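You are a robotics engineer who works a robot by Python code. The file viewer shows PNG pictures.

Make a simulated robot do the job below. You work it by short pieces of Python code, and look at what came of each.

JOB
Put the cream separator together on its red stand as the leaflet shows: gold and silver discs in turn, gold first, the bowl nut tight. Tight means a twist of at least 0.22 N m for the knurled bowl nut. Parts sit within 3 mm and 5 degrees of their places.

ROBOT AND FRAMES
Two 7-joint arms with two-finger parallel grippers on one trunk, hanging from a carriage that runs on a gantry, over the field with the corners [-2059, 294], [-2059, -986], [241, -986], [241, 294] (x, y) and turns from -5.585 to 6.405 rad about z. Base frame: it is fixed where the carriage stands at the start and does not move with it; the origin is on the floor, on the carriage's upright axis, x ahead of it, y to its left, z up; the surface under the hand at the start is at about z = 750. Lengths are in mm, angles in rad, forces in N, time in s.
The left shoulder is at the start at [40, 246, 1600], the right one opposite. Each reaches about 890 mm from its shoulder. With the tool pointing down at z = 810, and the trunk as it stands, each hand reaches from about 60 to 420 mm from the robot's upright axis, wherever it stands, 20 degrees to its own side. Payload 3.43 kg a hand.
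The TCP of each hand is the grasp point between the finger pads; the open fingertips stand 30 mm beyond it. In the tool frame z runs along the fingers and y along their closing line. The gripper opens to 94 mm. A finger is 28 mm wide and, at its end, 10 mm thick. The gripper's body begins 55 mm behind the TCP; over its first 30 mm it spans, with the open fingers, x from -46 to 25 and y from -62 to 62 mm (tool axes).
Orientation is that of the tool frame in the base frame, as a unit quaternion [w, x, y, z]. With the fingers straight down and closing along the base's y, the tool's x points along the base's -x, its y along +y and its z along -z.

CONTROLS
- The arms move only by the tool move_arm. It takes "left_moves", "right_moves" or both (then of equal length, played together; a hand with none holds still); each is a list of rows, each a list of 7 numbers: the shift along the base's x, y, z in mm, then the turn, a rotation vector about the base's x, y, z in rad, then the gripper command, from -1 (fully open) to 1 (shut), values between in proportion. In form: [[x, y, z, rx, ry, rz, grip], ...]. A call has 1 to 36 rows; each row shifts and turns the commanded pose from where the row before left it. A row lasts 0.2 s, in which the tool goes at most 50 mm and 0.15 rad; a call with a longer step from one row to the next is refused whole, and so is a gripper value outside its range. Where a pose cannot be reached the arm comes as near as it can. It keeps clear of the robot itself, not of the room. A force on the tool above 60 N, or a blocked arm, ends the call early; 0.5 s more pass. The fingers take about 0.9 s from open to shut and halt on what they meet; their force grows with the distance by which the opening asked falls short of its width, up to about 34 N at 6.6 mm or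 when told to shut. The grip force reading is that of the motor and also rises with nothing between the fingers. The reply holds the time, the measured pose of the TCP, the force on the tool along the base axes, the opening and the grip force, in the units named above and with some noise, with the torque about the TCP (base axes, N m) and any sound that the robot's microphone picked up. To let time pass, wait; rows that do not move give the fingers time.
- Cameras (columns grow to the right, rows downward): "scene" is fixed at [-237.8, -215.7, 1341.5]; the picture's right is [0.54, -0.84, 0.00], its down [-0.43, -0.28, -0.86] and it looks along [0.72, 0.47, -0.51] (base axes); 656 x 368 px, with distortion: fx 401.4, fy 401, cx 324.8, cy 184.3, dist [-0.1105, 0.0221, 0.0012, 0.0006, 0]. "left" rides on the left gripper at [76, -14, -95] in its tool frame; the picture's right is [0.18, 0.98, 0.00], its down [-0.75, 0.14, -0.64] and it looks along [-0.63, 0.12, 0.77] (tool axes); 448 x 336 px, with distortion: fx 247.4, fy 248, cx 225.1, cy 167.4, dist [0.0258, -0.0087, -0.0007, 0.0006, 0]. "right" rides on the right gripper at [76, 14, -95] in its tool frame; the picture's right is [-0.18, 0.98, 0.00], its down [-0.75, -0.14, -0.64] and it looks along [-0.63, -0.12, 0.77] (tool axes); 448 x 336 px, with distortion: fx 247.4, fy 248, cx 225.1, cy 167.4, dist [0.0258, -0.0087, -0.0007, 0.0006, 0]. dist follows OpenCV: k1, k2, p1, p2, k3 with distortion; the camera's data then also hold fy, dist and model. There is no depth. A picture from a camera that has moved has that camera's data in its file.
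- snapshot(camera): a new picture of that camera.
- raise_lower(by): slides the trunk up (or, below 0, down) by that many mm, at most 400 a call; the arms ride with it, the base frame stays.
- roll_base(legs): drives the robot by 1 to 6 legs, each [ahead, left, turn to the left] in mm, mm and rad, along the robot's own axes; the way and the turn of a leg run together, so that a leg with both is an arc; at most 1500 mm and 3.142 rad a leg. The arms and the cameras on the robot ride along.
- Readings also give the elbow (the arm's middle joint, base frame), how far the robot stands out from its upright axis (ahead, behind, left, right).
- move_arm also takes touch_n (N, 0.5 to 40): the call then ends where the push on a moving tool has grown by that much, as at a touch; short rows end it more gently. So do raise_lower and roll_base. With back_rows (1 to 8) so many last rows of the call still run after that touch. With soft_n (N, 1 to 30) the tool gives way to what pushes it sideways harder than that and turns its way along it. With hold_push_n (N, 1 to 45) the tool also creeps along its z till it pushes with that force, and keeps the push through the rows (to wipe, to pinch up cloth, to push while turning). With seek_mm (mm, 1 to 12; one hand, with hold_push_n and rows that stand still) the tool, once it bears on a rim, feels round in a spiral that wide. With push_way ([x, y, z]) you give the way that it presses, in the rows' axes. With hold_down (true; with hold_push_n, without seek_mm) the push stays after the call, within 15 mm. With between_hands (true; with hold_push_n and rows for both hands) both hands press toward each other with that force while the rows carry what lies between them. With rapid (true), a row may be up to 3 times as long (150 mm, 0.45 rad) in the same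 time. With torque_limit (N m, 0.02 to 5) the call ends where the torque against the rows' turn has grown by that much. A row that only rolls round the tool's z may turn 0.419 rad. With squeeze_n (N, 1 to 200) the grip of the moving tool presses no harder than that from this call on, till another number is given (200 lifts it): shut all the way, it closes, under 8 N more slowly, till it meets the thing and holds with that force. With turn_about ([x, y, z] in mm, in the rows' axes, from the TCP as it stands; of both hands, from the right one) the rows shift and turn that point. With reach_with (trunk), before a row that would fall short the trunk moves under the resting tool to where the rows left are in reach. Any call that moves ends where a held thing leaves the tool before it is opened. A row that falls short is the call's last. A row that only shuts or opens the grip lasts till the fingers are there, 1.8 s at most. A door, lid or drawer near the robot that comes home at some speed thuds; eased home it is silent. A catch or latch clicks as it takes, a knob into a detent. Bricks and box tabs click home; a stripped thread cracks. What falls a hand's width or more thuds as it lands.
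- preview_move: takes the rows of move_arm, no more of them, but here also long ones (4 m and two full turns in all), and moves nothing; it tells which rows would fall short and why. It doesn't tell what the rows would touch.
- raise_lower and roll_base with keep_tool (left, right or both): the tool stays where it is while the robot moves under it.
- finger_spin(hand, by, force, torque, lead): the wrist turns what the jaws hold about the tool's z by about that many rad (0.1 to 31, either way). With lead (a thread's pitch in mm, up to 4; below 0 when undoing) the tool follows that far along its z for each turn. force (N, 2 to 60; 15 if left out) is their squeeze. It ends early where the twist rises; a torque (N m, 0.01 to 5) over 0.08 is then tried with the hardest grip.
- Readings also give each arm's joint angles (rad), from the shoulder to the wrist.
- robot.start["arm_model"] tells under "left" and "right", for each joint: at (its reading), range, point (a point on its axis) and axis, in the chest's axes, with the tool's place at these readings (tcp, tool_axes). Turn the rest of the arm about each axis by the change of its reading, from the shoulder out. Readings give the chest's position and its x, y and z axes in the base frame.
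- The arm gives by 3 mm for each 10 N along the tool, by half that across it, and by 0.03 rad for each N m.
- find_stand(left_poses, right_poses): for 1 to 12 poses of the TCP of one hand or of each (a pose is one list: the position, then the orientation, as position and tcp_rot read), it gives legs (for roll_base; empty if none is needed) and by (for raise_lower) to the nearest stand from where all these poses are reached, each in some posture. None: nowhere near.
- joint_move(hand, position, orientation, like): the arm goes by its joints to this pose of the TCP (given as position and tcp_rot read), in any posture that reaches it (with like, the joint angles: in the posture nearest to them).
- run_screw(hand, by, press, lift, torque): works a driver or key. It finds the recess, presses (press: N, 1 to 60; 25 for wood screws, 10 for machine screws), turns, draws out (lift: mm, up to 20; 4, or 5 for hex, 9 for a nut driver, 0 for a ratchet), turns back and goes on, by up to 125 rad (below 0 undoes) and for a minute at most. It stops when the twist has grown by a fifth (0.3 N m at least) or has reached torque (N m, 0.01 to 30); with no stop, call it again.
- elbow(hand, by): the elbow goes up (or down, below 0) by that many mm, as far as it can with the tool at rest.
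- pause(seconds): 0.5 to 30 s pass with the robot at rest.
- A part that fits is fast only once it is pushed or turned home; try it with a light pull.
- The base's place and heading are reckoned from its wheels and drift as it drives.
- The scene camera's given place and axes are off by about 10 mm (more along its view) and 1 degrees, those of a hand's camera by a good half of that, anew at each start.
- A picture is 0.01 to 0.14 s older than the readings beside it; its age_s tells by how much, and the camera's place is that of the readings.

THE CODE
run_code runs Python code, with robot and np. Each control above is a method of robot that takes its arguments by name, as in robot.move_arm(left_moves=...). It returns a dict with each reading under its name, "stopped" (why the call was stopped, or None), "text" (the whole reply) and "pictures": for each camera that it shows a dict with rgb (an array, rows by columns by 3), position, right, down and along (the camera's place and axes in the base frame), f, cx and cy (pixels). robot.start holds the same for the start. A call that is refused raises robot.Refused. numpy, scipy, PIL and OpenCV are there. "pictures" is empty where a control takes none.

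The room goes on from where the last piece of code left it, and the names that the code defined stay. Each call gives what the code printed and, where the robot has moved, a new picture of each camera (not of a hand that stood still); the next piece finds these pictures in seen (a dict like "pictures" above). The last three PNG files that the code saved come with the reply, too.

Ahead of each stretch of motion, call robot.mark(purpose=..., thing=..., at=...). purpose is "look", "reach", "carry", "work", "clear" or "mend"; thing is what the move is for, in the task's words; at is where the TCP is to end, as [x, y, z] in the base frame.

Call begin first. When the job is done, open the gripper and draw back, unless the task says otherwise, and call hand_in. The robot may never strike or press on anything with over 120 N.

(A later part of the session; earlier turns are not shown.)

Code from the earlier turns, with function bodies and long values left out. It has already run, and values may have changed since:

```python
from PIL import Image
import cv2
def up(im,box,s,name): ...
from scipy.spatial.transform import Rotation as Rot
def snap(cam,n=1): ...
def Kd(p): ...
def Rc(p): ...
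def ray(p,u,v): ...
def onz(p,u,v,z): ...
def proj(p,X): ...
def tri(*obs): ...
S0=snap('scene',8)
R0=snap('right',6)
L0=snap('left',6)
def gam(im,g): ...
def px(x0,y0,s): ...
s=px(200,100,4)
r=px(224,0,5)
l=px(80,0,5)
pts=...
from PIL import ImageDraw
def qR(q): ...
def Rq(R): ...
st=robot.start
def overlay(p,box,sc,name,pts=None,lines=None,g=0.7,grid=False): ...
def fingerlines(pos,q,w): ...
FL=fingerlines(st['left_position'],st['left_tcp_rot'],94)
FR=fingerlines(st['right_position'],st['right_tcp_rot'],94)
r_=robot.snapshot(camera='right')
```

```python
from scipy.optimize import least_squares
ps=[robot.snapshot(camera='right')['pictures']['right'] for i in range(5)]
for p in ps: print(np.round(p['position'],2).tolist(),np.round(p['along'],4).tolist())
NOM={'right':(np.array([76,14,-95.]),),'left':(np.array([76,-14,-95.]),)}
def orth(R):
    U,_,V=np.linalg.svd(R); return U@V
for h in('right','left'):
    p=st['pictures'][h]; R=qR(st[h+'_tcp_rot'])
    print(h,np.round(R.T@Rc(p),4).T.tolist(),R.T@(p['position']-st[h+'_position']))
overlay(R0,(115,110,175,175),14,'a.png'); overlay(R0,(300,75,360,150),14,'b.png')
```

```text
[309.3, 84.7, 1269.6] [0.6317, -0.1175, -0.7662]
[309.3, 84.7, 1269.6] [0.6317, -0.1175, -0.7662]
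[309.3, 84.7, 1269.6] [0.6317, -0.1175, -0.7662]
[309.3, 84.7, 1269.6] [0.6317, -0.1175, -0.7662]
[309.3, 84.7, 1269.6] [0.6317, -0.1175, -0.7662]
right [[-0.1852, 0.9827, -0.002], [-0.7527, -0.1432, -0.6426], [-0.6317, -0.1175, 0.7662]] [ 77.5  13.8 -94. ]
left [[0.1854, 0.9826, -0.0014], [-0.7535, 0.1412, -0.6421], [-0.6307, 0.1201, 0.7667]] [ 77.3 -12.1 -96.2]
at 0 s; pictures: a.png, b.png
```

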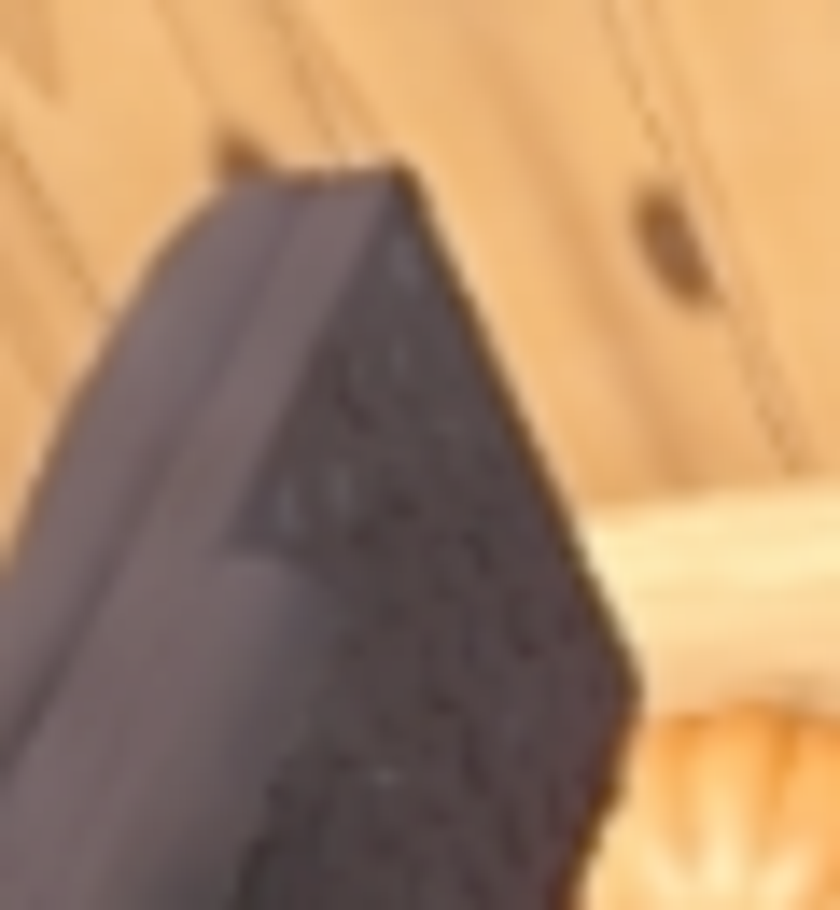

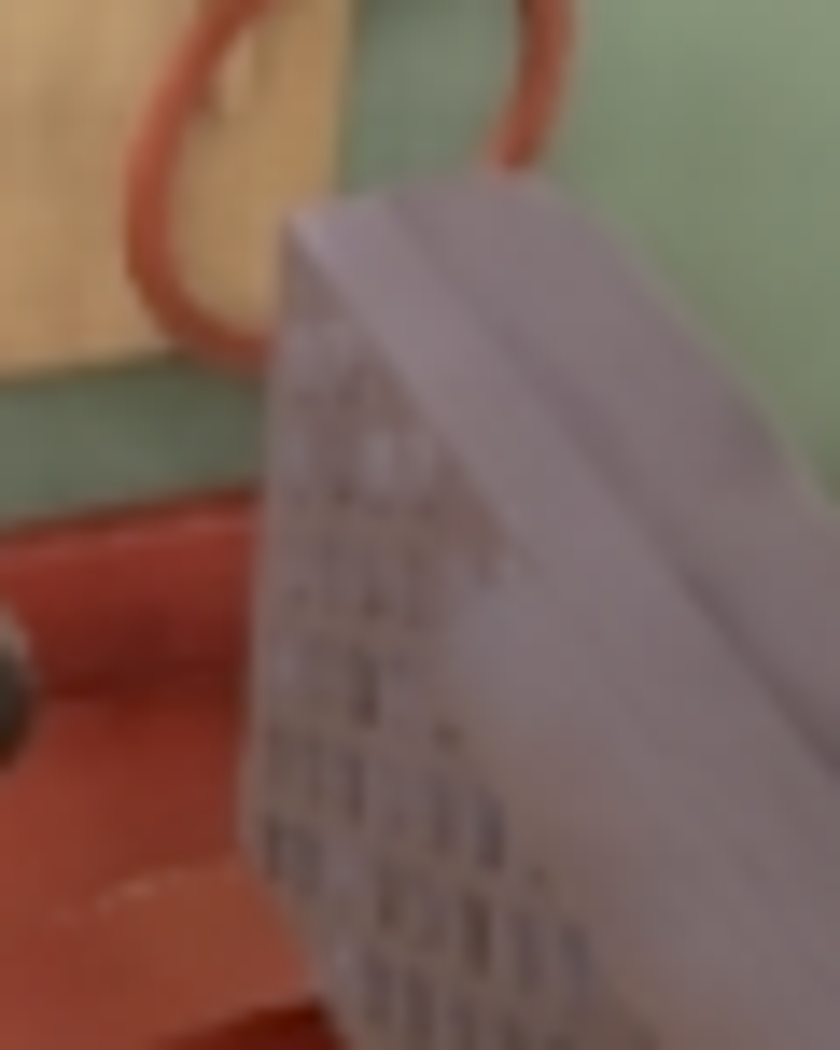

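```python
a_=np.arcsin(0.1853); t_=np.radians(40)
def mount(sg):
    r=np.array([-sg*np.sin(a_),np.cos(a_),0]); al=np.array([-np.sin(t_)*np.cos(a_),-sg*np.sin(t_)*np.sin(a_),np.cos(t_)])
    return np.array([r,np.cross(al,r),al]).T, np.array([76,sg*14.,-95])
MNT={'right':mount(1),'left':mount(-1)}
def toolpose(p,h):
    R=orth(Rc(p))@MNT[h][0].T; return np.array(p['position'])-R@MNT[h][1],R
for h,p in(('right',R0),('left',L0)): print(toolpose(p,h)[0],np.round(toolpose(p,h)[1],4).tolist())
S0['cam']='scene';R0['cam']='right';L0['cam']='left'
CAL={c:np.zeros(6) for c in('scene','right','left')}
def cor(p,cal=None):
    c=(cal or CAL)[p['cam']]; R=orth(Rc(p)); q=dict(p)
    R2=R@Rot.from_rotvec(c[:3]).as_matrix(); q['position']=np.array(p['position'])+R@c[3:]
    q['right'],q['down'],q['along']=R2.T; return q
def toolcam(h,cal=None):
    p=dict(R0 if h=='right' else L0); M,t=MNT[h]; p['right'],p['down'],p['along']=M.T; p['position']=t; return cor(p,cal)
OBS={k:[(p,u,v,0.5) for p,u,v in o] for k,o in pts.items()}
a1=px(115,110,14);a2=px(300,75,14);o34=px(0,60,3.4);o6=px(200,20,6)
FO=[('right',(1,-1),a1(405,158)),('right',(-1,-1),a1(645,690)),('right',(1,1),a2(285,212)),('right',(-1,1),a2(240,850)),
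    ('left',(1,-1),o34(478,118)),('left',(-1,-1),o34(483,262)),('left',(1,1),o34(1048,213)),('left',(-1,1),o34(990,335))]
SC=[('right',0,-1,o34(452,709)),('right',0,1,o34(1111,643)),('right',1,1,o34(1427,614)),
    ('left',1,-1,o34(233,580)),('left',0,-1,o34(513,607)),('left',0,1,o34(1113,668)),('left',1,1,o34(1337,693))]
KN=[]
for h,p,sg,uv in(('left',L0,1,(181,519)),('left',L0,-1,(440,584)),('right',R0,1,(990,372)),('right',R0,-1,(1331,435))):
    t,R=toolpose(p,h); KN.append((S0,t+R@np.array([0,sg*52,30.]),o6(*uv),0.7))
EXTRA=[lambda X:[(X['leafcorner'][2]-753)/4]+[(X[k][2]-X['goldA'][2])/1. for k in('goldB','g3','s1','s2','g4')]]
def BA(verbose=True):
    names=list(OBS); X0=[tri(*[(cor(p),u,v) for p,u,v,_ in OBS[k]])[0] for k in names]
    x0=np.r_[CAL['scene'],CAL['right'],CAL['left'],[14,47,30],[25,20,-65,25,48,-65],np.ravel(X0)]
    def un(x): return {'scene':x[:6],'right':x[6:12],'left':x[12:18]},x[18:21],x[21:27].reshape(2,3),dict(zip(names,x[27:].reshape(-1,3)))
    def res(x):
        cal,f,sc,X=un(x); o=[]; cc={}
        def C(p):
            if id(p) not in cc: cc[id(p)]=cor(p,cal)
            return cc[id(p)]
        for k in names:
            for p,u,v,sg in OBS[k]: o+=list((proj(C(p),X[k])[0]-(u,v))/sg)
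        tc={h:toolcam(h,cal) for h in('right','left')}
        for h,(a,b),uv in FO: o+=list((proj(tc[h],f*(a,b,1))[0]-uv)/(0.6 if h=='right' else 1.2))
        for h,i,b,uv in SC: o+=list((proj(tc[h],sc[i]*(1,b,1))[0]-uv)/0.6)
        for p,Xk,uv,sg in KN: o+=list((proj(C(p),Xk)[0]-uv)/sg)
        o+=list(cal['scene']/[.017,.017,.017,10,10,15])
        for h in('right','left'): o+=list(cal[h]/[.01,.01,.01,4,4,6])
        o+=list((f-[14,47,30])/[.7,.4,.7]); o+=list((sc[:,0]-25)/2)
        for e in EXTRA: o+=list(e(X))
        return np.array(o)
    sol=least_squares(res,x0,x_scale=np.r_[([.01]*3+[5]*3)*3,[1]*(len(x0)-18)],loss='soft_l1',f_scale=2)
    cal,f,sc,X=un(sol.x); CAL.update({k:v.copy() for k,v in cal.items()})
    cov=np.linalg.inv(sol.jac.T@sol.jac); sd=np.sqrt(np.diag(cov))
    if verbose:
        print('rms',np.sqrt(np.mean(sol.fun**2)),'max',np.abs(sol.fun).max())
        for i,k in enumerate(cal): print(k,np.round(np.degrees(cal[k][:3]),2).tolist(),cal[k][3:],'sd',np.round(np.degrees(sd[6*i:6*i+3]),2).tolist(),sd[6*i+3:6*i+6])
        print(f,sc)
        for i,k in enumerate(names): print(k,X[k],sd[27+3*i:30+3*i],[np.round(proj(cor(p),X[k])[0]-(u,v),1).tolist() for p,u,v,_ in OBS[k]])
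    return X
X=BA()
for n,(U,V,z) in dict(tcorner1=(1152,158,750),tcorner2=(608,35,750),whitetop=(970,187,785),nut=(85,630,764),green=(540,85,790),orange=(648,55,762),tanktop=(445,155,850),b1=(66,862,756),b2=(317,1026,756)).items():
    print(n,onz(cor(S0),*s(U,V),z))
```

```text
[ 385.3   70.9 1174.6] [[-1.0, -0.0001, 0.0001], [-0.0001, 1.0, 0.002], [-0.0001, 0.002, -1.0]]
[ 266.3  288.5 1124.5] [[-1.0, 0.0019, -0.0012], [0.0019, 1.0, -0.0008], [0.0012, -0.0008, -1.0]]
rms 0.5094446873292686 max 1.5558752026201677
scene [-0.2, -1.21, -0.07] [ -0.7 -15.6  12.7] sd [0.3, 0.24, 0.19] [3.2 3.9 2.7]
right [-0.67, 0.44, 0.07] [-4.8 -0.4  4.7] sd [0.32, 0.14, 0.13] [0.3 0.9 1.2]
left [0.05, -0.06, 0.39] [ 0.5  1.1 -0.5] sd [0.29, 0.16, 0.12] [0.4 0.9 1.3]
[13.7 47.3 29.7] [[ 25.3  21.1 -63.4]
 [ 25.7  38.3 -63.7]]
spindle top [434.3 322.3 836. ] [2.4 1.5 2.7] [[-0.6, 0.7], [0.1, -0.1], [-0.5, 0.6]]
goldA [436.2 212.5 785.8] [2.4 1.  2.1] [[0.3, -0.2], [0.2, -0.0], [-0.1, -0.2]]
ring [550.5 248.9 762.5] [3.5 1.5 3.6] [[-0.4, -0.3], [-0.3, 0.3], [0.1, -0.4]]
plug [566.3 165.5 876.1] [2.9 1.1 2.8] [[-0.3, 0.6], [0.2, 0.1], [-0.3, 0.3]]
shaft [678.  209.9 896.9] [5.7 2.2 4.5] [[0.1, -0.0], [0.1, -0.1]]
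goldB [434.2 134.1 786.2] [2.5 1.1 2.3] [[0.4, 0.3], [0.3, -0.0]]
blue [511.9 132.7 790.3] [3.1 1.3 3.4] [[-0.4, 0.0], [-0.2, 0.2]]
hood [300.5 324.3 813.9] [1.9 1.2 2.7] [[0.0, -0.0], [0.0, -0.0]]
g3 [357.8 213.6 785.7] [2.1 1.  2.3] [[0.1, -0.2], [0.0, -0.1]]
s1 [357.  135.4 785.9] [2.1 1.  2.2] [[0.1, -0.0], [0.1, -0.0]]
s2 [280.  215.1 785.6] [1.8 1.  2.2] [[0.0, -0.2], [-0.0, -0.1]]
g4 [278.4 137.1 786.1] [1.9 0.9 2.2] [[0.1, 0.1], [0.1, -0.0]]
boardcorner [582.3  93.5 755.7] [4.  1.4 4. ] [[0.3, -0.1], [0.2, -0.2]]
leafcorner [492.7 415.9 753.7] [3.2 2.1 3.1] [[0.1, -0.3], [-0.3, -0.1], [0.4, -0.0]]
tcorner1 [1186.5   41.5  750. ]
tcorner2 [1184.2  612.9  750. ]
whitetop [960.5 138.6 785. ]
nut [198.9 361.8 764. ]
green [942.5 543.5 790. ]
orange [1128.  533.  762.]
tanktop [662.2 447.7 850. ]
b1 [ 82.6 255.4 756. ]
b2 [ 80.3 100.3 756. ]
at 0 s; pictures: none, as the robot has not moved
```

```python
def circ(c,r,tx=0,ty=0,n=90):
    a=np.linspace(0,2*np.pi,n); R=Rot.from_rotvec([tx,ty,0]).as_matrix()
    return (np.c_[r*np.cos(a),r*np.sin(a),0*a])@R.T+np.array(c,float)
def dist2poly(P,L):
    A=L[:-1];B=L[1:];d=B-A; w=P[:,None]-A[None]
    t=np.clip((w*d).sum(2)/((d*d).sum(1)+1e-12),0,1); e=w-t[...,None]*d; n=np.linalg.norm(e,axis=2); i=n.argmin(1); k=np.arange(len(P))
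    sg=np.sign(d[i,0]*e[k,i,1]-d[i,1]*e[k,i,0]); return n[k,i]*sg
def redpts(p,box,thr=1.9):
    im=p['rgb'].astype(float); m=im[...,0]/(im[...,1]+1); v,u=np.nonzero(m>thr)
    k=(u>=box[0])&(u<box[2])&(v>=box[1])&(v<box[3]); return np.c_[u[k],v[k]].astype(float)
RP=[(cor(S0),redpts(S0,(333,192,363,209),1.6)),(cor(R0),redpts(R0,(305,62,345,103),1.7)),(cor(L0),redpts(L0,(168,142,205,170),1.6))]
print([len(x[1]) for x in RP])
f=lambda x:np.concatenate([dist2poly(P,proj(p,circ(x[:3],x[3],x[4],x[5]))) for p,P in RP])
sol=least_squares(f,[550,249,762,33,-.3,0],loss='soft_l1'); ring=sol.x; print(ring[:4],np.degrees(ring[4:]),np.std(sol.fun))
def show(p,C,name=None,pad=15,W=700,g=0.7,pts=None):
    q=cor(p); L=[proj(q,c) for c in C]; A=np.vstack(L); b=[int(max(0,A[:,0].min()-pad)),int(max(0,A[:,1].min()-pad)),int(min(p['rgb'].shape[1],A[:,0].max()+pad)),int(min(p['rgb'].shape[0],A[:,1].max()+pad))]
    sc=W/max(b[2]-b[0],b[3]-b[1]); return overlay(p,b,sc,name,lines=L,g=g,pts=pts)
def cat(ims,name):
    o=Image.new('RGB',(sum(i.width for i in ims),max(i.height for i in ims))); x=0
    for i in ims: o.paste(i,(x,0)); x+=i.width
    o.save(name)
cat([show(p,[circ(ring[:3],*ring[3:])],W=500) for p in(S0,R0,L0)],'a.png')
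B=[circ([434.3,322.3,750],39),circ([434.3,322.3,762],39),circ([434.3,322.3,836],9),circ([434.3,322.3,770],11)]
cat([show(p,B,W=520) for p in(S0,R0,L0)],'b.png')
B=[circ([678,210,897],5),circ([678,210,897],72),circ([678,210,865],72)]
cat([show(p,B,W=700) for p in(S0,R0)],'c.png')
```

```text
[135, 238, 206]
[552.8 249.2 761.4  33.4] [-19.2   2.9] 1.041597060068704
at 0 s; pictures: a.png, b.png, c.png
```

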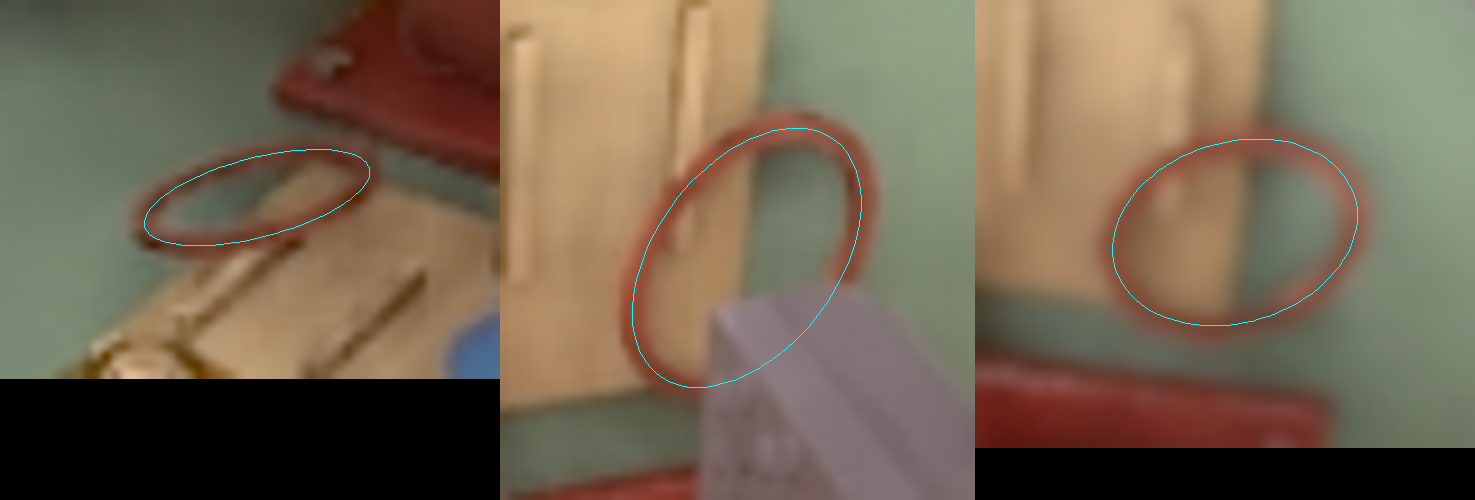

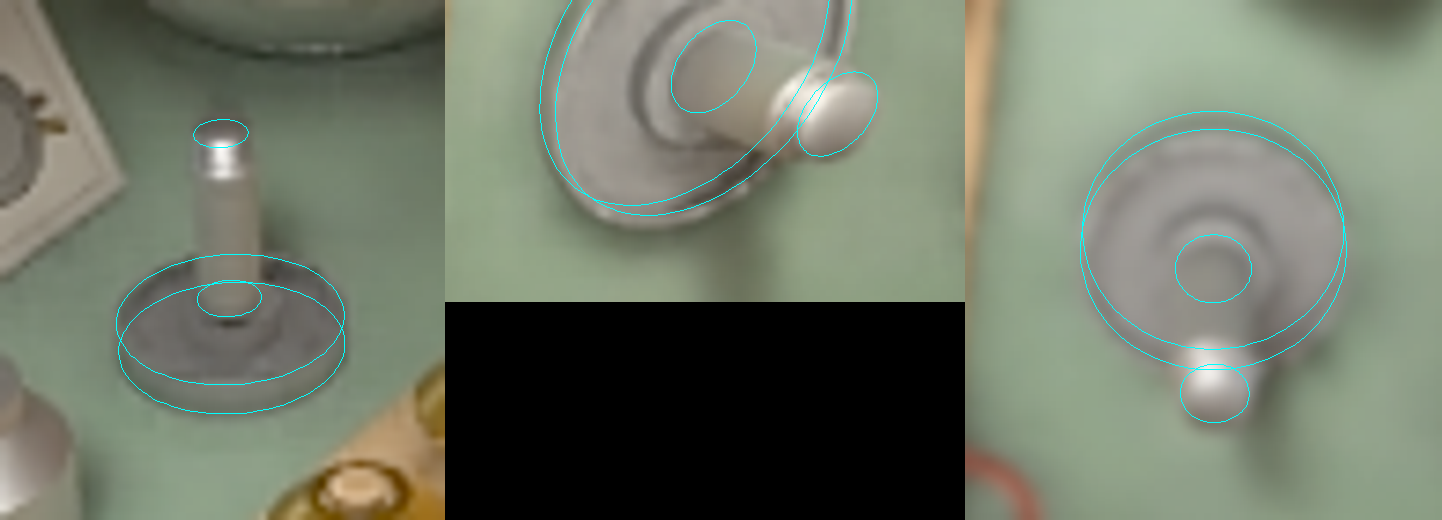

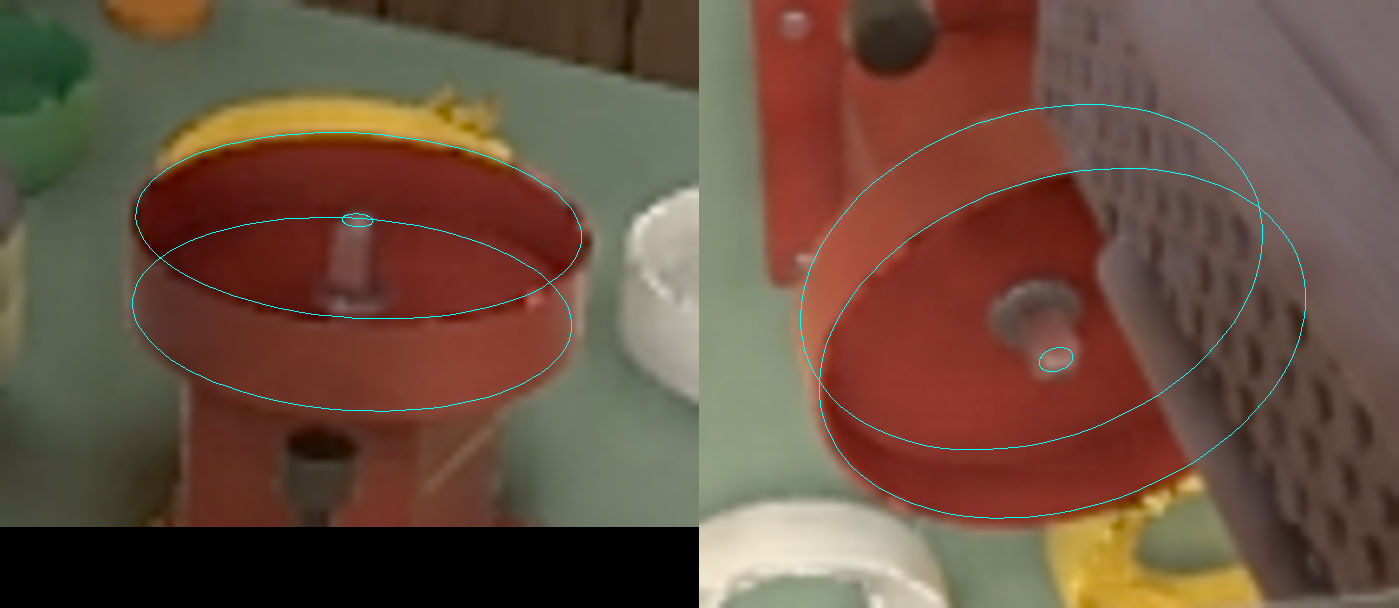

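```python
l6=px(80,90,6); Sc=cor(S0)
BL=onz(Sc,*l6(477,1178),753); BRr=X['leafcorner']
cs=[l6(477,1178),l6(1237,627),l6(945,35),l6(25,398)]
def leaf(x):
    a=np.array([x[0],x[1],753]);e=np.array([np.cos(x[2]),np.sin(x[2]),0]);n=np.array([-e[1],e[0],0]);u=n*np.cos(x[3])+np.array([0,0,np.sin(x[3])])
    return np.array([a,a+e*x[4],a+e*x[4]+u*x[5],a+u*x[5]])
sol=least_squares(lambda x:(proj(Sc,leaf(x))-cs).ravel(),[BL[0],BL[1],0,1.,400,290]); LF=leaf(sol.x); print(LF,sol.fun,np.degrees(sol.x[3]))
def rect(p,u0=0,u1=1,v0=0,v1=1,W=1400,LFx=None):
    L=LF if LFx is None else LFx
    w=np.linalg.norm(L[1]-L[0])*(u1-u0);h=np.linalg.norm(L[3]-L[0])*(v1-v0);H=int(W*h/w)
    U,V=np.meshgrid(np.linspace(u0,u1,W),np.linspace(v1,v0,H)); Pn=L[0]+U[...,None]*(L[1]-L[0])+V[...,None]*(L[3]-L[0])
    uv=proj(cor(p),Pn.reshape(-1,3)).reshape(H,W,2).astype(np.float32)
    return cv2.remap(p['rgb'],uv[...,0],uv[...,1],cv2.INTER_CUBIC)
def flat(im):
    f=im.astype(np.float32); b=cv2.GaussianBlur(cv2.dilate(f,np.ones((61,61))),(0,0),40); return np.clip(f/(b+1)*250,0,255).astype(np.uint8)
Image.fromarray(flat(rect(S0))).save('a.png'); Image.fromarray(flat(rect(L0,.35,1.02,0,.7))).save('b.png')
AM=st['arm_model']
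def fk(h,q):
    m=AM[h]; R=np.eye(3);t=np.zeros(3); P=[]
    for i in range(7):
        a=np.array(m['axis'][i]);a=a/np.linalg.norm(a);p=np.array(m['point'][i]); P.append(R@p+t)
        Ri=Rot.from_rotvec(a*(q[i]-m['at'][i])).as_matrix(); t=t+R@(p-Ri@p); R=R@Ri
    return R@np.array(m['tcp'])+t,R@np.array(m['tool_axes']).T,np.array(P)
print(fk('right',np.zeros(7)))
```

```text
[[  69.5  414.9  753. ]
 [ 492.6  414.2  753. ]
 [ 492.9  561.9 1014. ]
 [  69.8  562.6 1014. ]] [-0.1 -0.3  0.2  0.4 -0.2 -0.6  0.1  0.5] 60.49248612896929
(array([  39.9, -246.3, -890. ]), array([[-1.,  0., -0.],
       [ 0.,  1.,  0.],
       [ 0.,  0., -1.]]), array([[  40. , -173.2,    0. ],
       [  40. , -246.2,    0. ],
       [  40. , -246.2, -101.6],
       [  71.3, -246.2, -338.8],
       [  40. , -246.2, -621.8],
       [  40. , -246.3, -700. ],
       [  40. , -246.3, -755. ]]))
at 0 s; pictures: a.png, b.png
```

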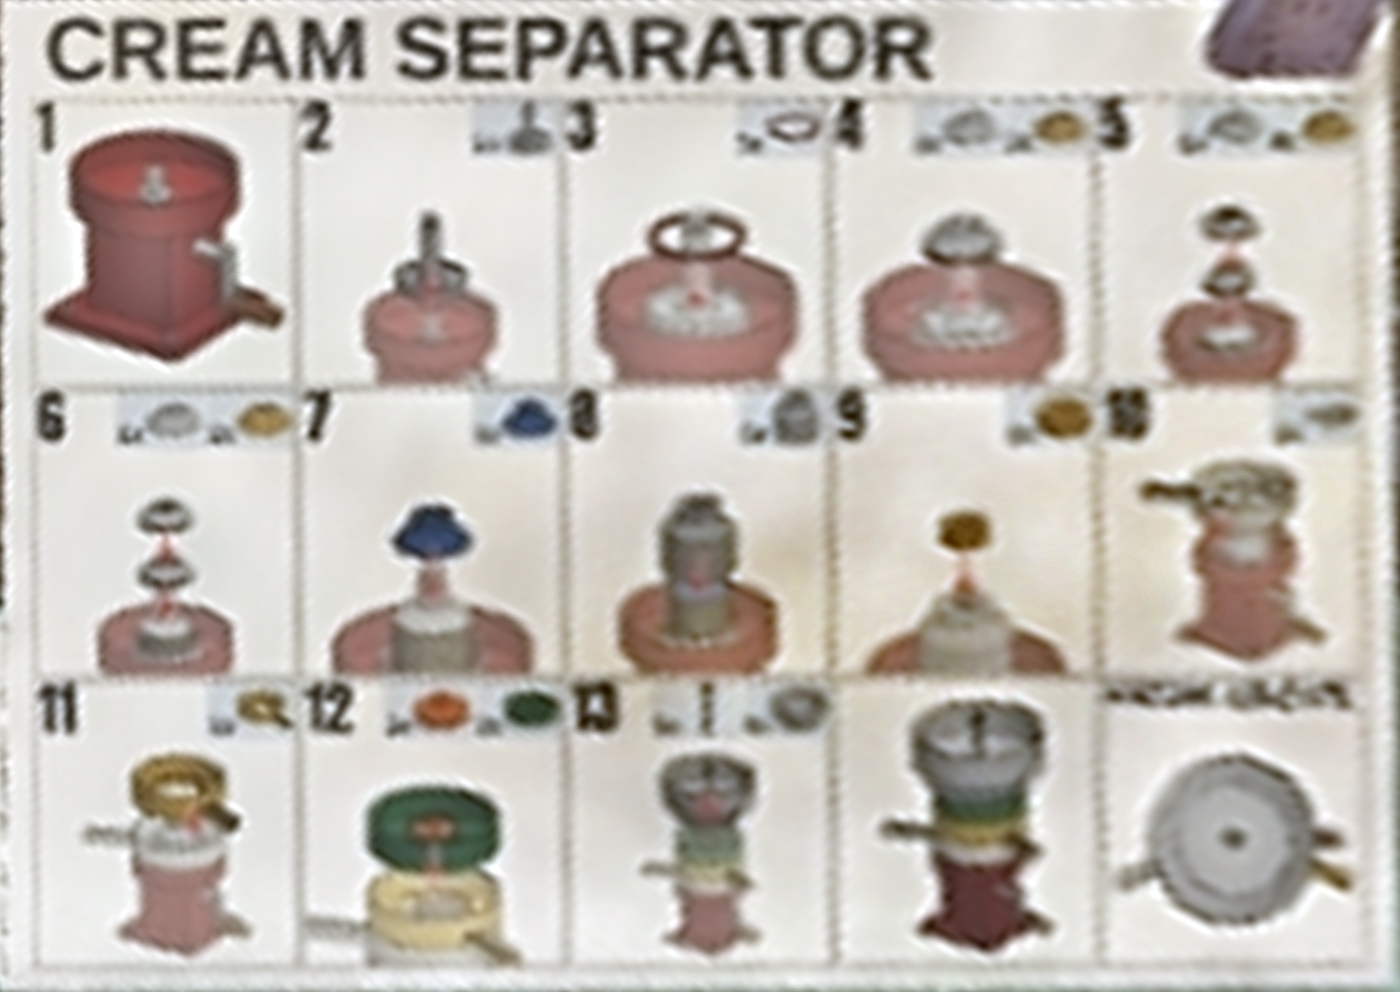

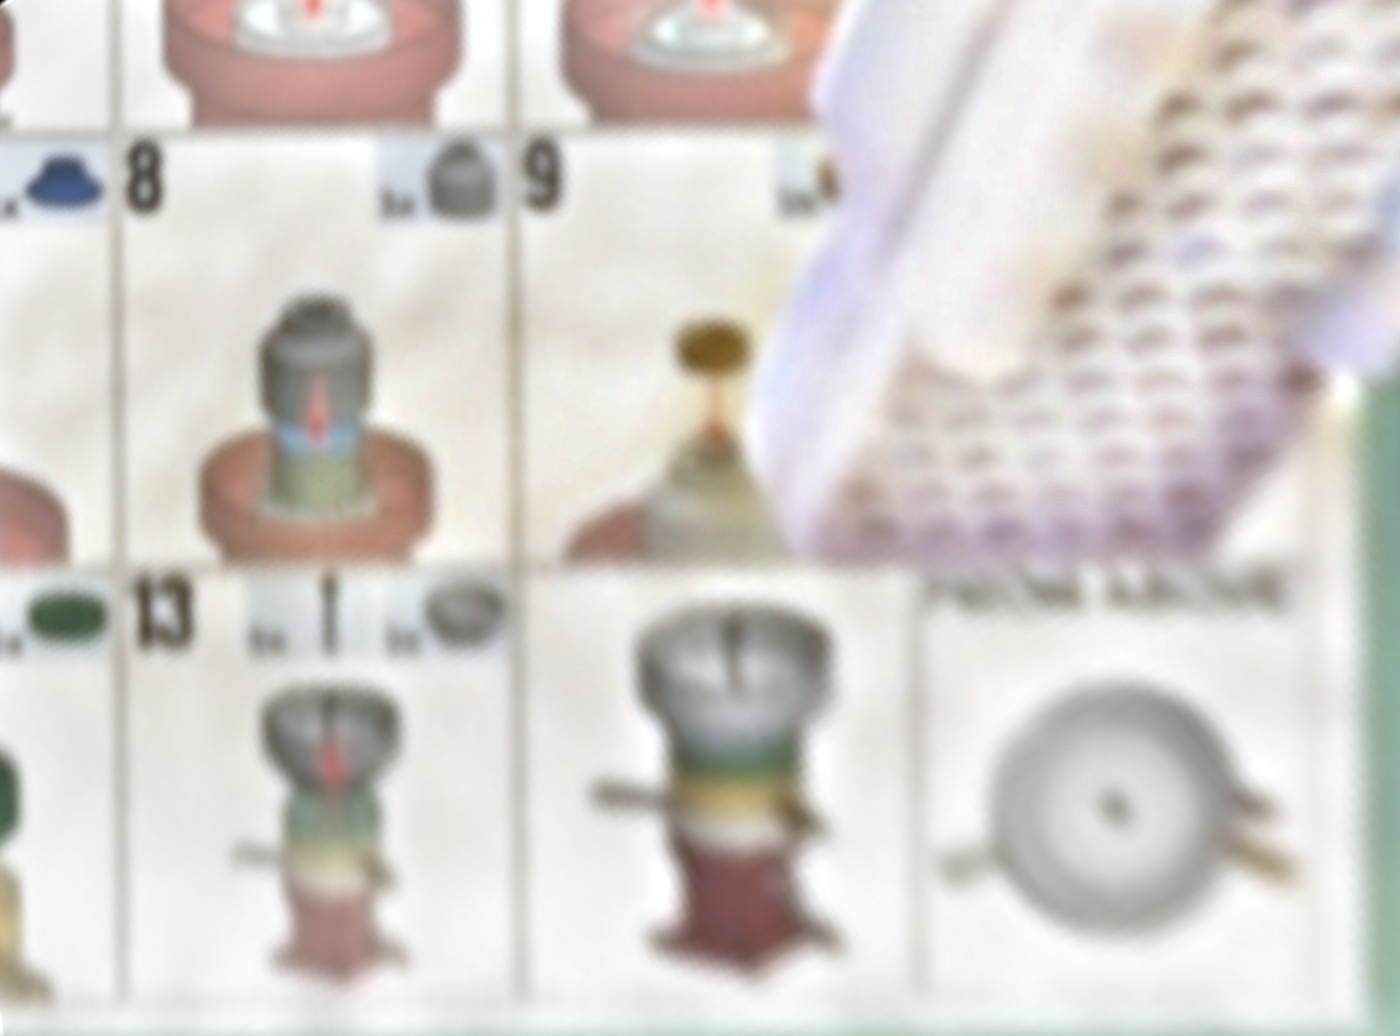

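```python
RD=np.diag([-1.,1,-1])
def Rz(a): return Rot.from_rotvec([0,0,a]).as_matrix()
def Ry(yaw): return Rz(np.radians(yaw))@RD
def ik(h,base,pos,R,q0=None,n=4):
    Rb=Rz(np.radians(base[3])); p=Rb.T@(np.array(pos,float)-base[:3]); Rr=Rb.T@R
    rg=np.array(AM[h]['range']); mid=rg.mean(1); hw=(rg[:,1]-rg[:,0])/2; best=None; rs=np.random.RandomState(0)
    for i in range(n):
        q=np.array(q0 if q0 is not None else AM[h]['at'])+(rs.randn(7)*.5 if i else 0); q=np.clip(q,rg[:,0]+.01,rg[:,1]-.01)
        def f(q):
            t,Rt,_=fk(h,q); return np.r_[(t-p),300*Rot.from_matrix(Rt@Rr.T).as_rotvec(),1.0*((q-mid)/hw)**4]
        so=least_squares(f,q,bounds=(rg[:,0],rg[:,1]),max_nfev=40)
        if best is None or so.cost<best.cost: best=so
        if np.linalg.norm(best.fun[:6])<1: break
    q=best.x; return np.linalg.norm(best.fun[:6]),np.min(np.minimum(q-rg[:,0],rg[:,1]-q)),q,Rb@fk(h,q)[2][3]+base[:3]
RX=lambda d:Rot.from_rotvec([np.radians(d),0,0]).as_matrix()
T=[('base',(434,322,820),Ry(70)),('standlo',(678,210,905),Ry(45)),('standhi',(678,210,1030),Ry(45)),('ring',(553,258,788),RX(-19)@Ry(90)),('d1',(122,135,800),Ry(45)),('d2',(124,213,800),Ry(45)),('d3',(512,133,800),Ry(45)),('d3hi',(512,133,1010),Ry(45)),('hood',(300,324,820),Ry(70)),('nut',(199,362,785),Ry(70))]
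for b in([200,20,1450,70],[200,20,1410,70],[170,40,1450,65]):
    print(b)
    for n,p,R in T:
        e,m,q,el=ik('right',np.array(b,float),p,R); print(' ',n,round(e,1),round(m,2),np.round(q,2).tolist(),el)
```

```text
[200, 20, 1450, 70]
  base 0.0 0.45 [-0.08, 0.05, -0.38, 1.47, -0.11, -1.38, 0.49] [ 452.4  -25.6 1109.8]
  standlo 0.0 0.38 [-0.15, 0.0, 0.23, 1.75, 0.73, -1.63, -0.52] [ 446.4  -47.3 1110.4]
  standhi 0.0 0.03 [-0.16, 0.07, 0.3, 2.09, 0.29, -1.97, -0.11] [ 466.8  -60.8 1112.2]
  ring 0.0 0.45 [0.04, 0.1, -0.08, 1.21, -0.52, -1.56, 0.23] [ 488.6    3.5 1113.9]
  d1 0.0 0.42 [-0.08, 0.01, -1.42, 1.34, 0.3, -1.31, 1.57] [ 412.7  -38.9 1111.5]
  d2 0.0 0.32 [0.03, -0.08, -1.28, 1.22, -0.03, -1.3, 1.75] [ 398.1   11.4 1115.1]
  d3 0.0 0.63 [-0.52, 0.26, -0.1, 1.76, -0.45, -1.17, 1.07] [ 476.2 -183.7 1149.8]
  d3hi 0.0 0.1 [-0.57, 0.45, -0.36, 2.41, 0.82, -1.78, 0.17] [ 525.1 -208.2 1173.6]
  hood 0.0 0.4 [-0.0, -0.0, -0.74, 1.37, 0.03, -1.37, 0.71] [ 431.1    1.6 1111.2]
  nut 0.0 0.2 [0.36, -0.2, -1.06, 0.8, -0.5, -1.1, 1.51] [ 400.   127.3 1149.9]
[200, 20, 1410, 70]
  base 0.0 0.44 [-0.11, 0.04, -0.39, 1.61, 0.06, -1.49, 0.33] [ 443.7  -35.3 1069.9]
  standlo 0.0 0.27 [-0.18, 0.05, 0.22, 1.88, 0.57, -1.74, -0.34] [ 458.2  -64.7 1072.1]
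  standhi 17.0 0.0 [-0.11, -0.05, 0.43, 2.18, 0.0, -2.01, 0.01] [ 437.2  -34.8 1069.9]
  ring 0.0 0.31 [-0.03, 0.09, -0.22, 1.4, 0.34, -1.69, -0.48] [ 475.8  -15.  1071.3]
  d1 0.0 0.45 [-0.06, 0.05, -1.47, 1.49, 0.37, -1.43, 1.55] [ 426.1  -37.  1070.4]
  d2 0.0 0.34 [-0.01, -0.06, -1.29, 1.37, 0.17, -1.42, 1.55] [ 400.6   -4.6 1073.4]
  d3 0.0 0.58 [-0.57, 0.19, 0.01, 1.89, -0.57, -1.27, 1.09] [ 452.1 -192.1 1112.8]
  d3hi 0.1 0.0 [-0.38, 0.76, -0.62, 2.51, 1.11, -1.92, 0.25] [ 626.7 -170.2 1160.7]
  hood 0.0 0.41 [-0.03, 0.01, -0.76, 1.51, 0.14, -1.49, 0.62] [ 432.4   -7.3 1070.5]
  nut 0.0 0.24 [0.3, -0.16, -0.98, 1.01, -0.57, -1.27, 1.53] [ 410.3  108.6 1099.7]
[170, 40, 1450, 65]
  base 0.0 0.47 [-0.06, 0.07, -0.37, 1.46, -0.24, -1.37, 0.52] [ 426.3  -24.5 1110.2]
  standlo 0.0 0.38 [-0.07, 0.02, 0.24, 1.68, 0.69, -1.63, -0.58] [ 424.8  -28.3 1110.1]
  standhi 0.0 0.04 [-0.08, 0.07, 0.3, 2.02, 0.24, -1.97, -0.17] [ 441.8  -40.1 1111.5]
  ring 0.0 0.49 [0.12, 0.14, -0.11, 1.12, -0.75, -1.52, 0.38] [ 479.4   18.3 1120.1]
  d1 0.0 0.5 [-0.11, 0.1, -1.44, 1.43, 0.38, -1.3, 1.43] [ 397.5  -59.3 1111.4]
  d2 0.0 0.39 [-0.03, -0.01, -1.29, 1.31, 0.14, -1.31, 1.5] [ 377.1  -15.4 1111.6]
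  d3 0.0 0.63 [-0.49, 0.23, -0.02, 1.73, -0.51, -1.18, 0.95] [ 424.5 -174.7 1143.4]
  d3hi 0.0 0.13 [-0.56, 0.34, -0.23, 2.38, 0.72, -1.81, 0.02] [ 445.2 -205.2 1161.8]
  hood 0.0 0.43 [-0.01, 0.03, -0.74, 1.41, -0.08, -1.38, 0.73] [ 408.6   -6.8 1110.4]
  nut 0.0 0.23 [0.21, -0.17, -0.97, 0.95, -0.2, -1.2, 1.07] [ 369.6   84.5 1131.4]
at 0 s; pictures: none, as the robot has not moved
```

```python
robot.mark(purpose='reach',thing='bowl base',at=[269,434,1060])
r1=robot.roll_base(legs=[[197.7,-65.5,np.radians(68)]]); print(r1['text'])
R1=snap('right',4);R1['cam']='right';L1=snap('left',3);L1['cam']='left'
up(R1['rgb'],(0,0,448,240),3.4,'a.png')
```

```text
time: 3.3
left_position: [20.6, 407.9, 1123.6]
left_tcp_rot: [0.0, -0.562, 0.827, 0.0]
left_force: [0.1, -0.2, 0.4]
left_wrist_torque: [-0.01, 0.02, -0.04]
left_gripper_width: 94.1
left_grasp_force: 0.1
left_joint angles: [-0.483, -0.061, 0.134, 2.224, 0.061, -1.737, -0.208]
left_elbow: [-55.9, 54.6, 1284.9]
right_position: [265.8, 437.8, 1173.9]
right_tcp_rot: [0.0, -0.561, 0.828, 0.0]
right_force: [-0.5, -0.7, 0.0]
right_wrist_torque: [0.01, 0.03, 0.0]
right_gripper_width: 94.0
right_grasp_force: 0.2
right_joint angles: [0.215, -0.148, -0.78, 1.634, 0.148, -1.895, 0.649]
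right_elbow: [397.8, 115.1, 1280.6]
trunk travel left (down, up): [-753.0, 28.0]
robot x, y, heading: [189.8, 53.9, 1.191]
stands out: [440.0, 157.0, 349.0, 311.0]
chest position: [186.6, 53.7, 1599.9]
chest axes: [[0.3701, 0.929, -0.0001], [-0.929, 0.3701, 0.0], [0.0, 0.0001, 1.0]]
at 3 s; pictures: scene, right, left, a.png
```

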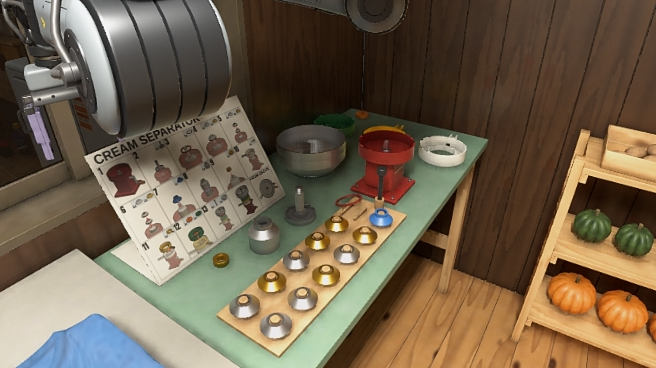

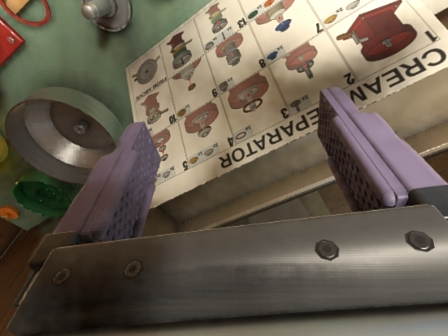

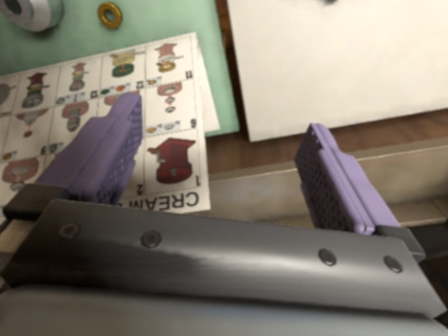

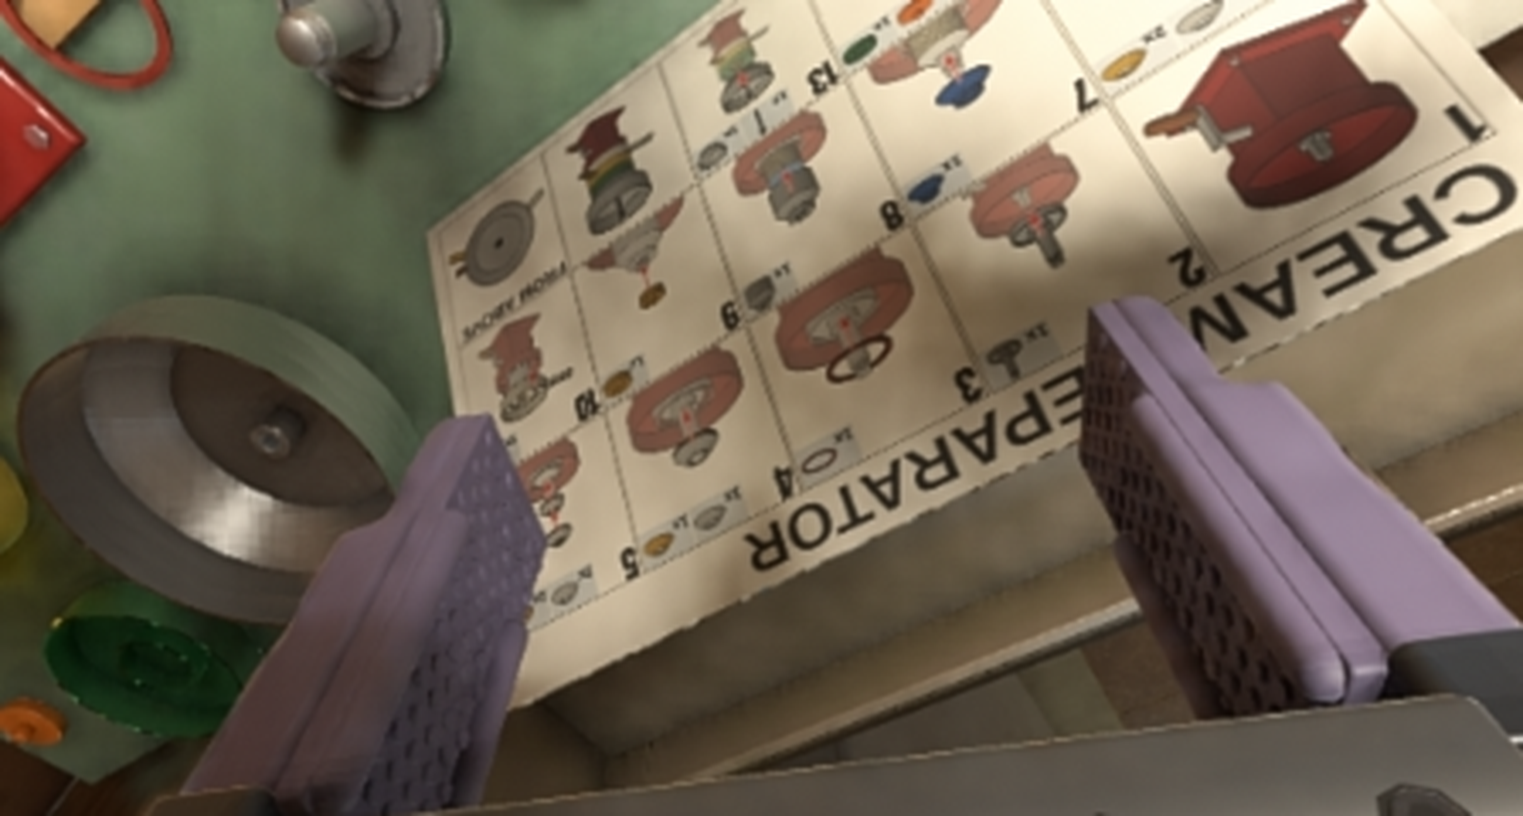

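```python
from scipy.spatial.transform import Slerp
from scipy.ndimage import gaussian_filter1d
ST={'g':-1.0}
def G(w): return float(np.clip(1-2*w/94,-1,1))
def upd(r,h='right'):
    ST['r']=r
    if h in r['pictures']: ST['p'],ST['R']=toolpose(r['pictures'][h],h)
    else: ST['p'],ST['R']=toolpose(robot.snapshot(camera=h)['pictures'][h],h)
    return r
def yawof(R): return np.degrees(np.arctan2(-R[1,0],-R[0,0]))
def rep(r,h='right'):
    print('t',r['time'],'stop',r['stopped'],'tcp',ST['p'],'read',r[h+'_position'],'yaw %.1f'%yawof(ST['R']),'zax',np.round(ST['R'][:,2],3).tolist(),'F',r[h+'_force'],'T',r[h+'_wrist_torque'],'w',r[h+'_gripper_width'],'gf',r[h+'_grasp_force'],'q',np.round(r[h+'_joint angles'],2).tolist(),'chest',r['chest position'][2])
    ex=[l for l in r['text'].split('\n') if not l.startswith(('time','left_','right_','trunk travel','robot x','stands out','chest '))]
    if ex: print('  >>',ex)
def plan(wps,v=45,w=0.14,blend=25,p0=None,R0_=None,g0=None,ease=True,vend=None):
    P=[np.array(ST['p'] if p0 is None else p0,float)];Rs=[ST['R'] if R0_ is None else R0_];Gs=[ST['g'] if g0 is None else g0]
    for wp in wps:
        P.append(np.array(wp[0],float));Rs.append(wp[1] if len(wp)>1 and wp[1] is not None else Rs[-1]);Gs.append(wp[2] if len(wp)>2 and wp[2] is not None else Gs[-1])
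    P=np.array(P);RR=Rot.from_matrix(np.array(Rs)); seg=np.maximum(np.linalg.norm(np.diff(P,axis=0),axis=1),(RR[1:]*RR[:-1].inv()).magnitude()*v/w)+1e-3
    s=np.r_[0,np.cumsum(seg)]; ss=np.linspace(0,s[-1],max(50,int(s[-1])))
    Q=np.c_[[np.interp(ss,s,P[:,i]) for i in range(3)]].T
    if len(P)>2 and blend:
        n=len(Q);sg=blend/2/(ss[1]-ss[0]); Qp=np.vstack([2*Q[0]-Q[:0:-1],Q,2*Q[-1]-Q[-2::-1]]); Q=gaussian_filter1d(Qp,sg,axis=0,mode='nearest')[n-1:2*n-1]
    N=int(np.ceil(s[-1]/v+(1.0 if ease else 0)-1e-6)); N=max(N,1); wt=np.ones(N)
    if ease and N>=3: wt[0]=.6;wt[-1]=.4
    u=np.r_[0,np.cumsum(wt)]/wt.sum()*s[-1]; u[-1]=s[-1]
    Pp=np.c_[[np.interp(u,ss,Q[:,i]) for i in range(3)]].T; Rr=Slerp(s,RR)(np.clip(u,0,s[-1])); g=np.interp(u,s,Gs)
    return [[*map(float,Pp[i+1]-Pp[i]),*map(float,(Rr[i+1]*Rr[i].inv()).as_rotvec()),float(g[i+1])] for i in range(N)]
def run(rows,**kw):
    r=robot.move_arm(right_moves=rows,**kw); ST['g']=rows[-1][6]; upd(r); rep(r); return r
def go(wps,v=45,blend=25,w=0.14,**kw): return run(plan(wps,v=v,blend=blend,w=w),**kw)
def grip(g,n=1,**kw): return run([[0,0,0,0,0,0,g]]*n,**kw)
def pic(cam='right',n=3):
    p=snap(cam,n);p['cam']=cam;p['ep']=ST.get('ep',1) if cam!='scene' else 0; return p
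robot.mark(purpose='reach',thing='bowl base',at=[434,322,895])
r=upd(robot.raise_lower(by=-115)); rep(r)
R2=pic();L2=pic('left')
rows=plan([((434,322,895),Ry(68),G(60))])
print(robot.preview_move(right_moves=rows)['text'])
```

```text
t 5.2 stop None tcp [ 265.8  439.1 1061.7] read [265.5, 437.9, 1060.7] yaw 68.3 zax [0.0, -0.0, -1.0] F [-0.1, -0.1, -0.2] T [0.01, 0.01, 0.02] w 94.0 gf 0.1 q [0.22, -0.15, -0.78, 1.63, 0.15, -1.9, 0.65] chest 1485.1
every row is in reach
at 5 s; pictures: scene, right, left
```

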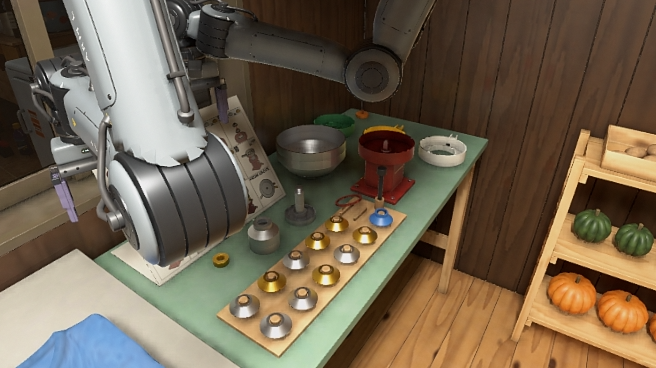

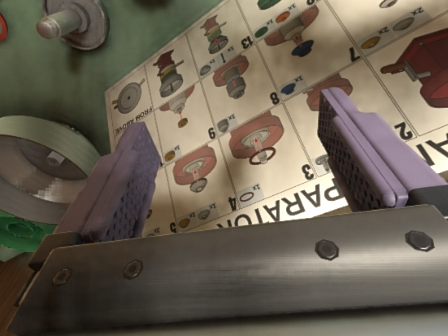

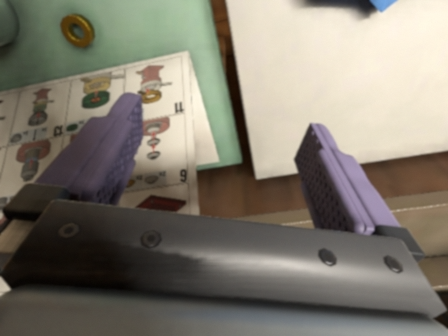

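```python
def meas(r,h='right'):
    p=r['pictures'].get(h) or robot.snapshot(camera=h)['pictures'][h]
    a,Ra=toolpose(p,h); b=np.array(r[h+'_position']); Rb=qR(r[h+'_tcp_rot'])
    return (a+b)/2,Rot.from_matrix([Ra,Rb]).mean().as_matrix()
LOG=[]
def run(rows,**kw):
    r=robot.move_arm(right_moves=rows,**kw); ST['g']=rows[-1][6]; ST['r']=r
    pp=ST['p']+np.sum(np.array(rows)[:,:3],0); Rp=ST['R']
    for x in rows: Rp=Rot.from_rotvec(x[3:6]).as_matrix()@Rp
    m,Rm=meas(r); e=m-pp; er=Rot.from_matrix(Rm@Rp.T).as_rotvec()
    if r['stopped'] or np.linalg.norm(e)>3.5 or 'hold_push_n' in kw or 'soft_n' in kw: ST['p'],ST['R']=m,Rm
    else: ST['p']=pp+.3*e; ST['R']=Rot.from_rotvec(.4*er).as_matrix()@Rp
    LOG.append((r['time'],pp,m)); rep(r); print('  err',e,np.round(er,4).tolist()); return r
def pic(cam='right',n=3):
    p=snap(cam,n);p['cam']=cam;p['ep']=ST.get('ep',1) if cam!='scene' else 0
    if cam=='right':
        p['raw']=(p['position'],Rc(p)); M,t=MNT['right']; p['position']=ST['p']+ST['R']@t; p['right'],p['down'],p['along']=(ST['R']@M).T; p['tp']=ST['p'].copy();p['tR']=ST['R'].copy()
    return p
ST['p']=np.array([265.7,438.2,1060.2])
r=go([((434,322,895),Ry(68),G(60))])
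R3=pic(n=5);S3=pic('scene')
up(gam(R3['rgb'],.8),(100,0,360,230),5,'a.png')
```

```text
t 7.4 stop None tcp [434.2 321.9 894.6] read [434.7, 321.0, 894.1] yaw 67.9 zax [0.0, 0.001, -1.0] F [1.0, -0.8, 1.2] T [0.02, 0.01, -0.02] w 65.1 gf 0.1 q [-0.19, 0.07, -0.37, 1.68, 0.06, -1.48, 0.32] chest 1485.0
  >> ["right joints allow a turn about the tool's z of: [2.443, -5.934]"]
  err [ 0.6 -0.4 -1.3] [0.0026, -0.0006, -0.0045]
at 7 s; pictures: scene, right, a.png
```

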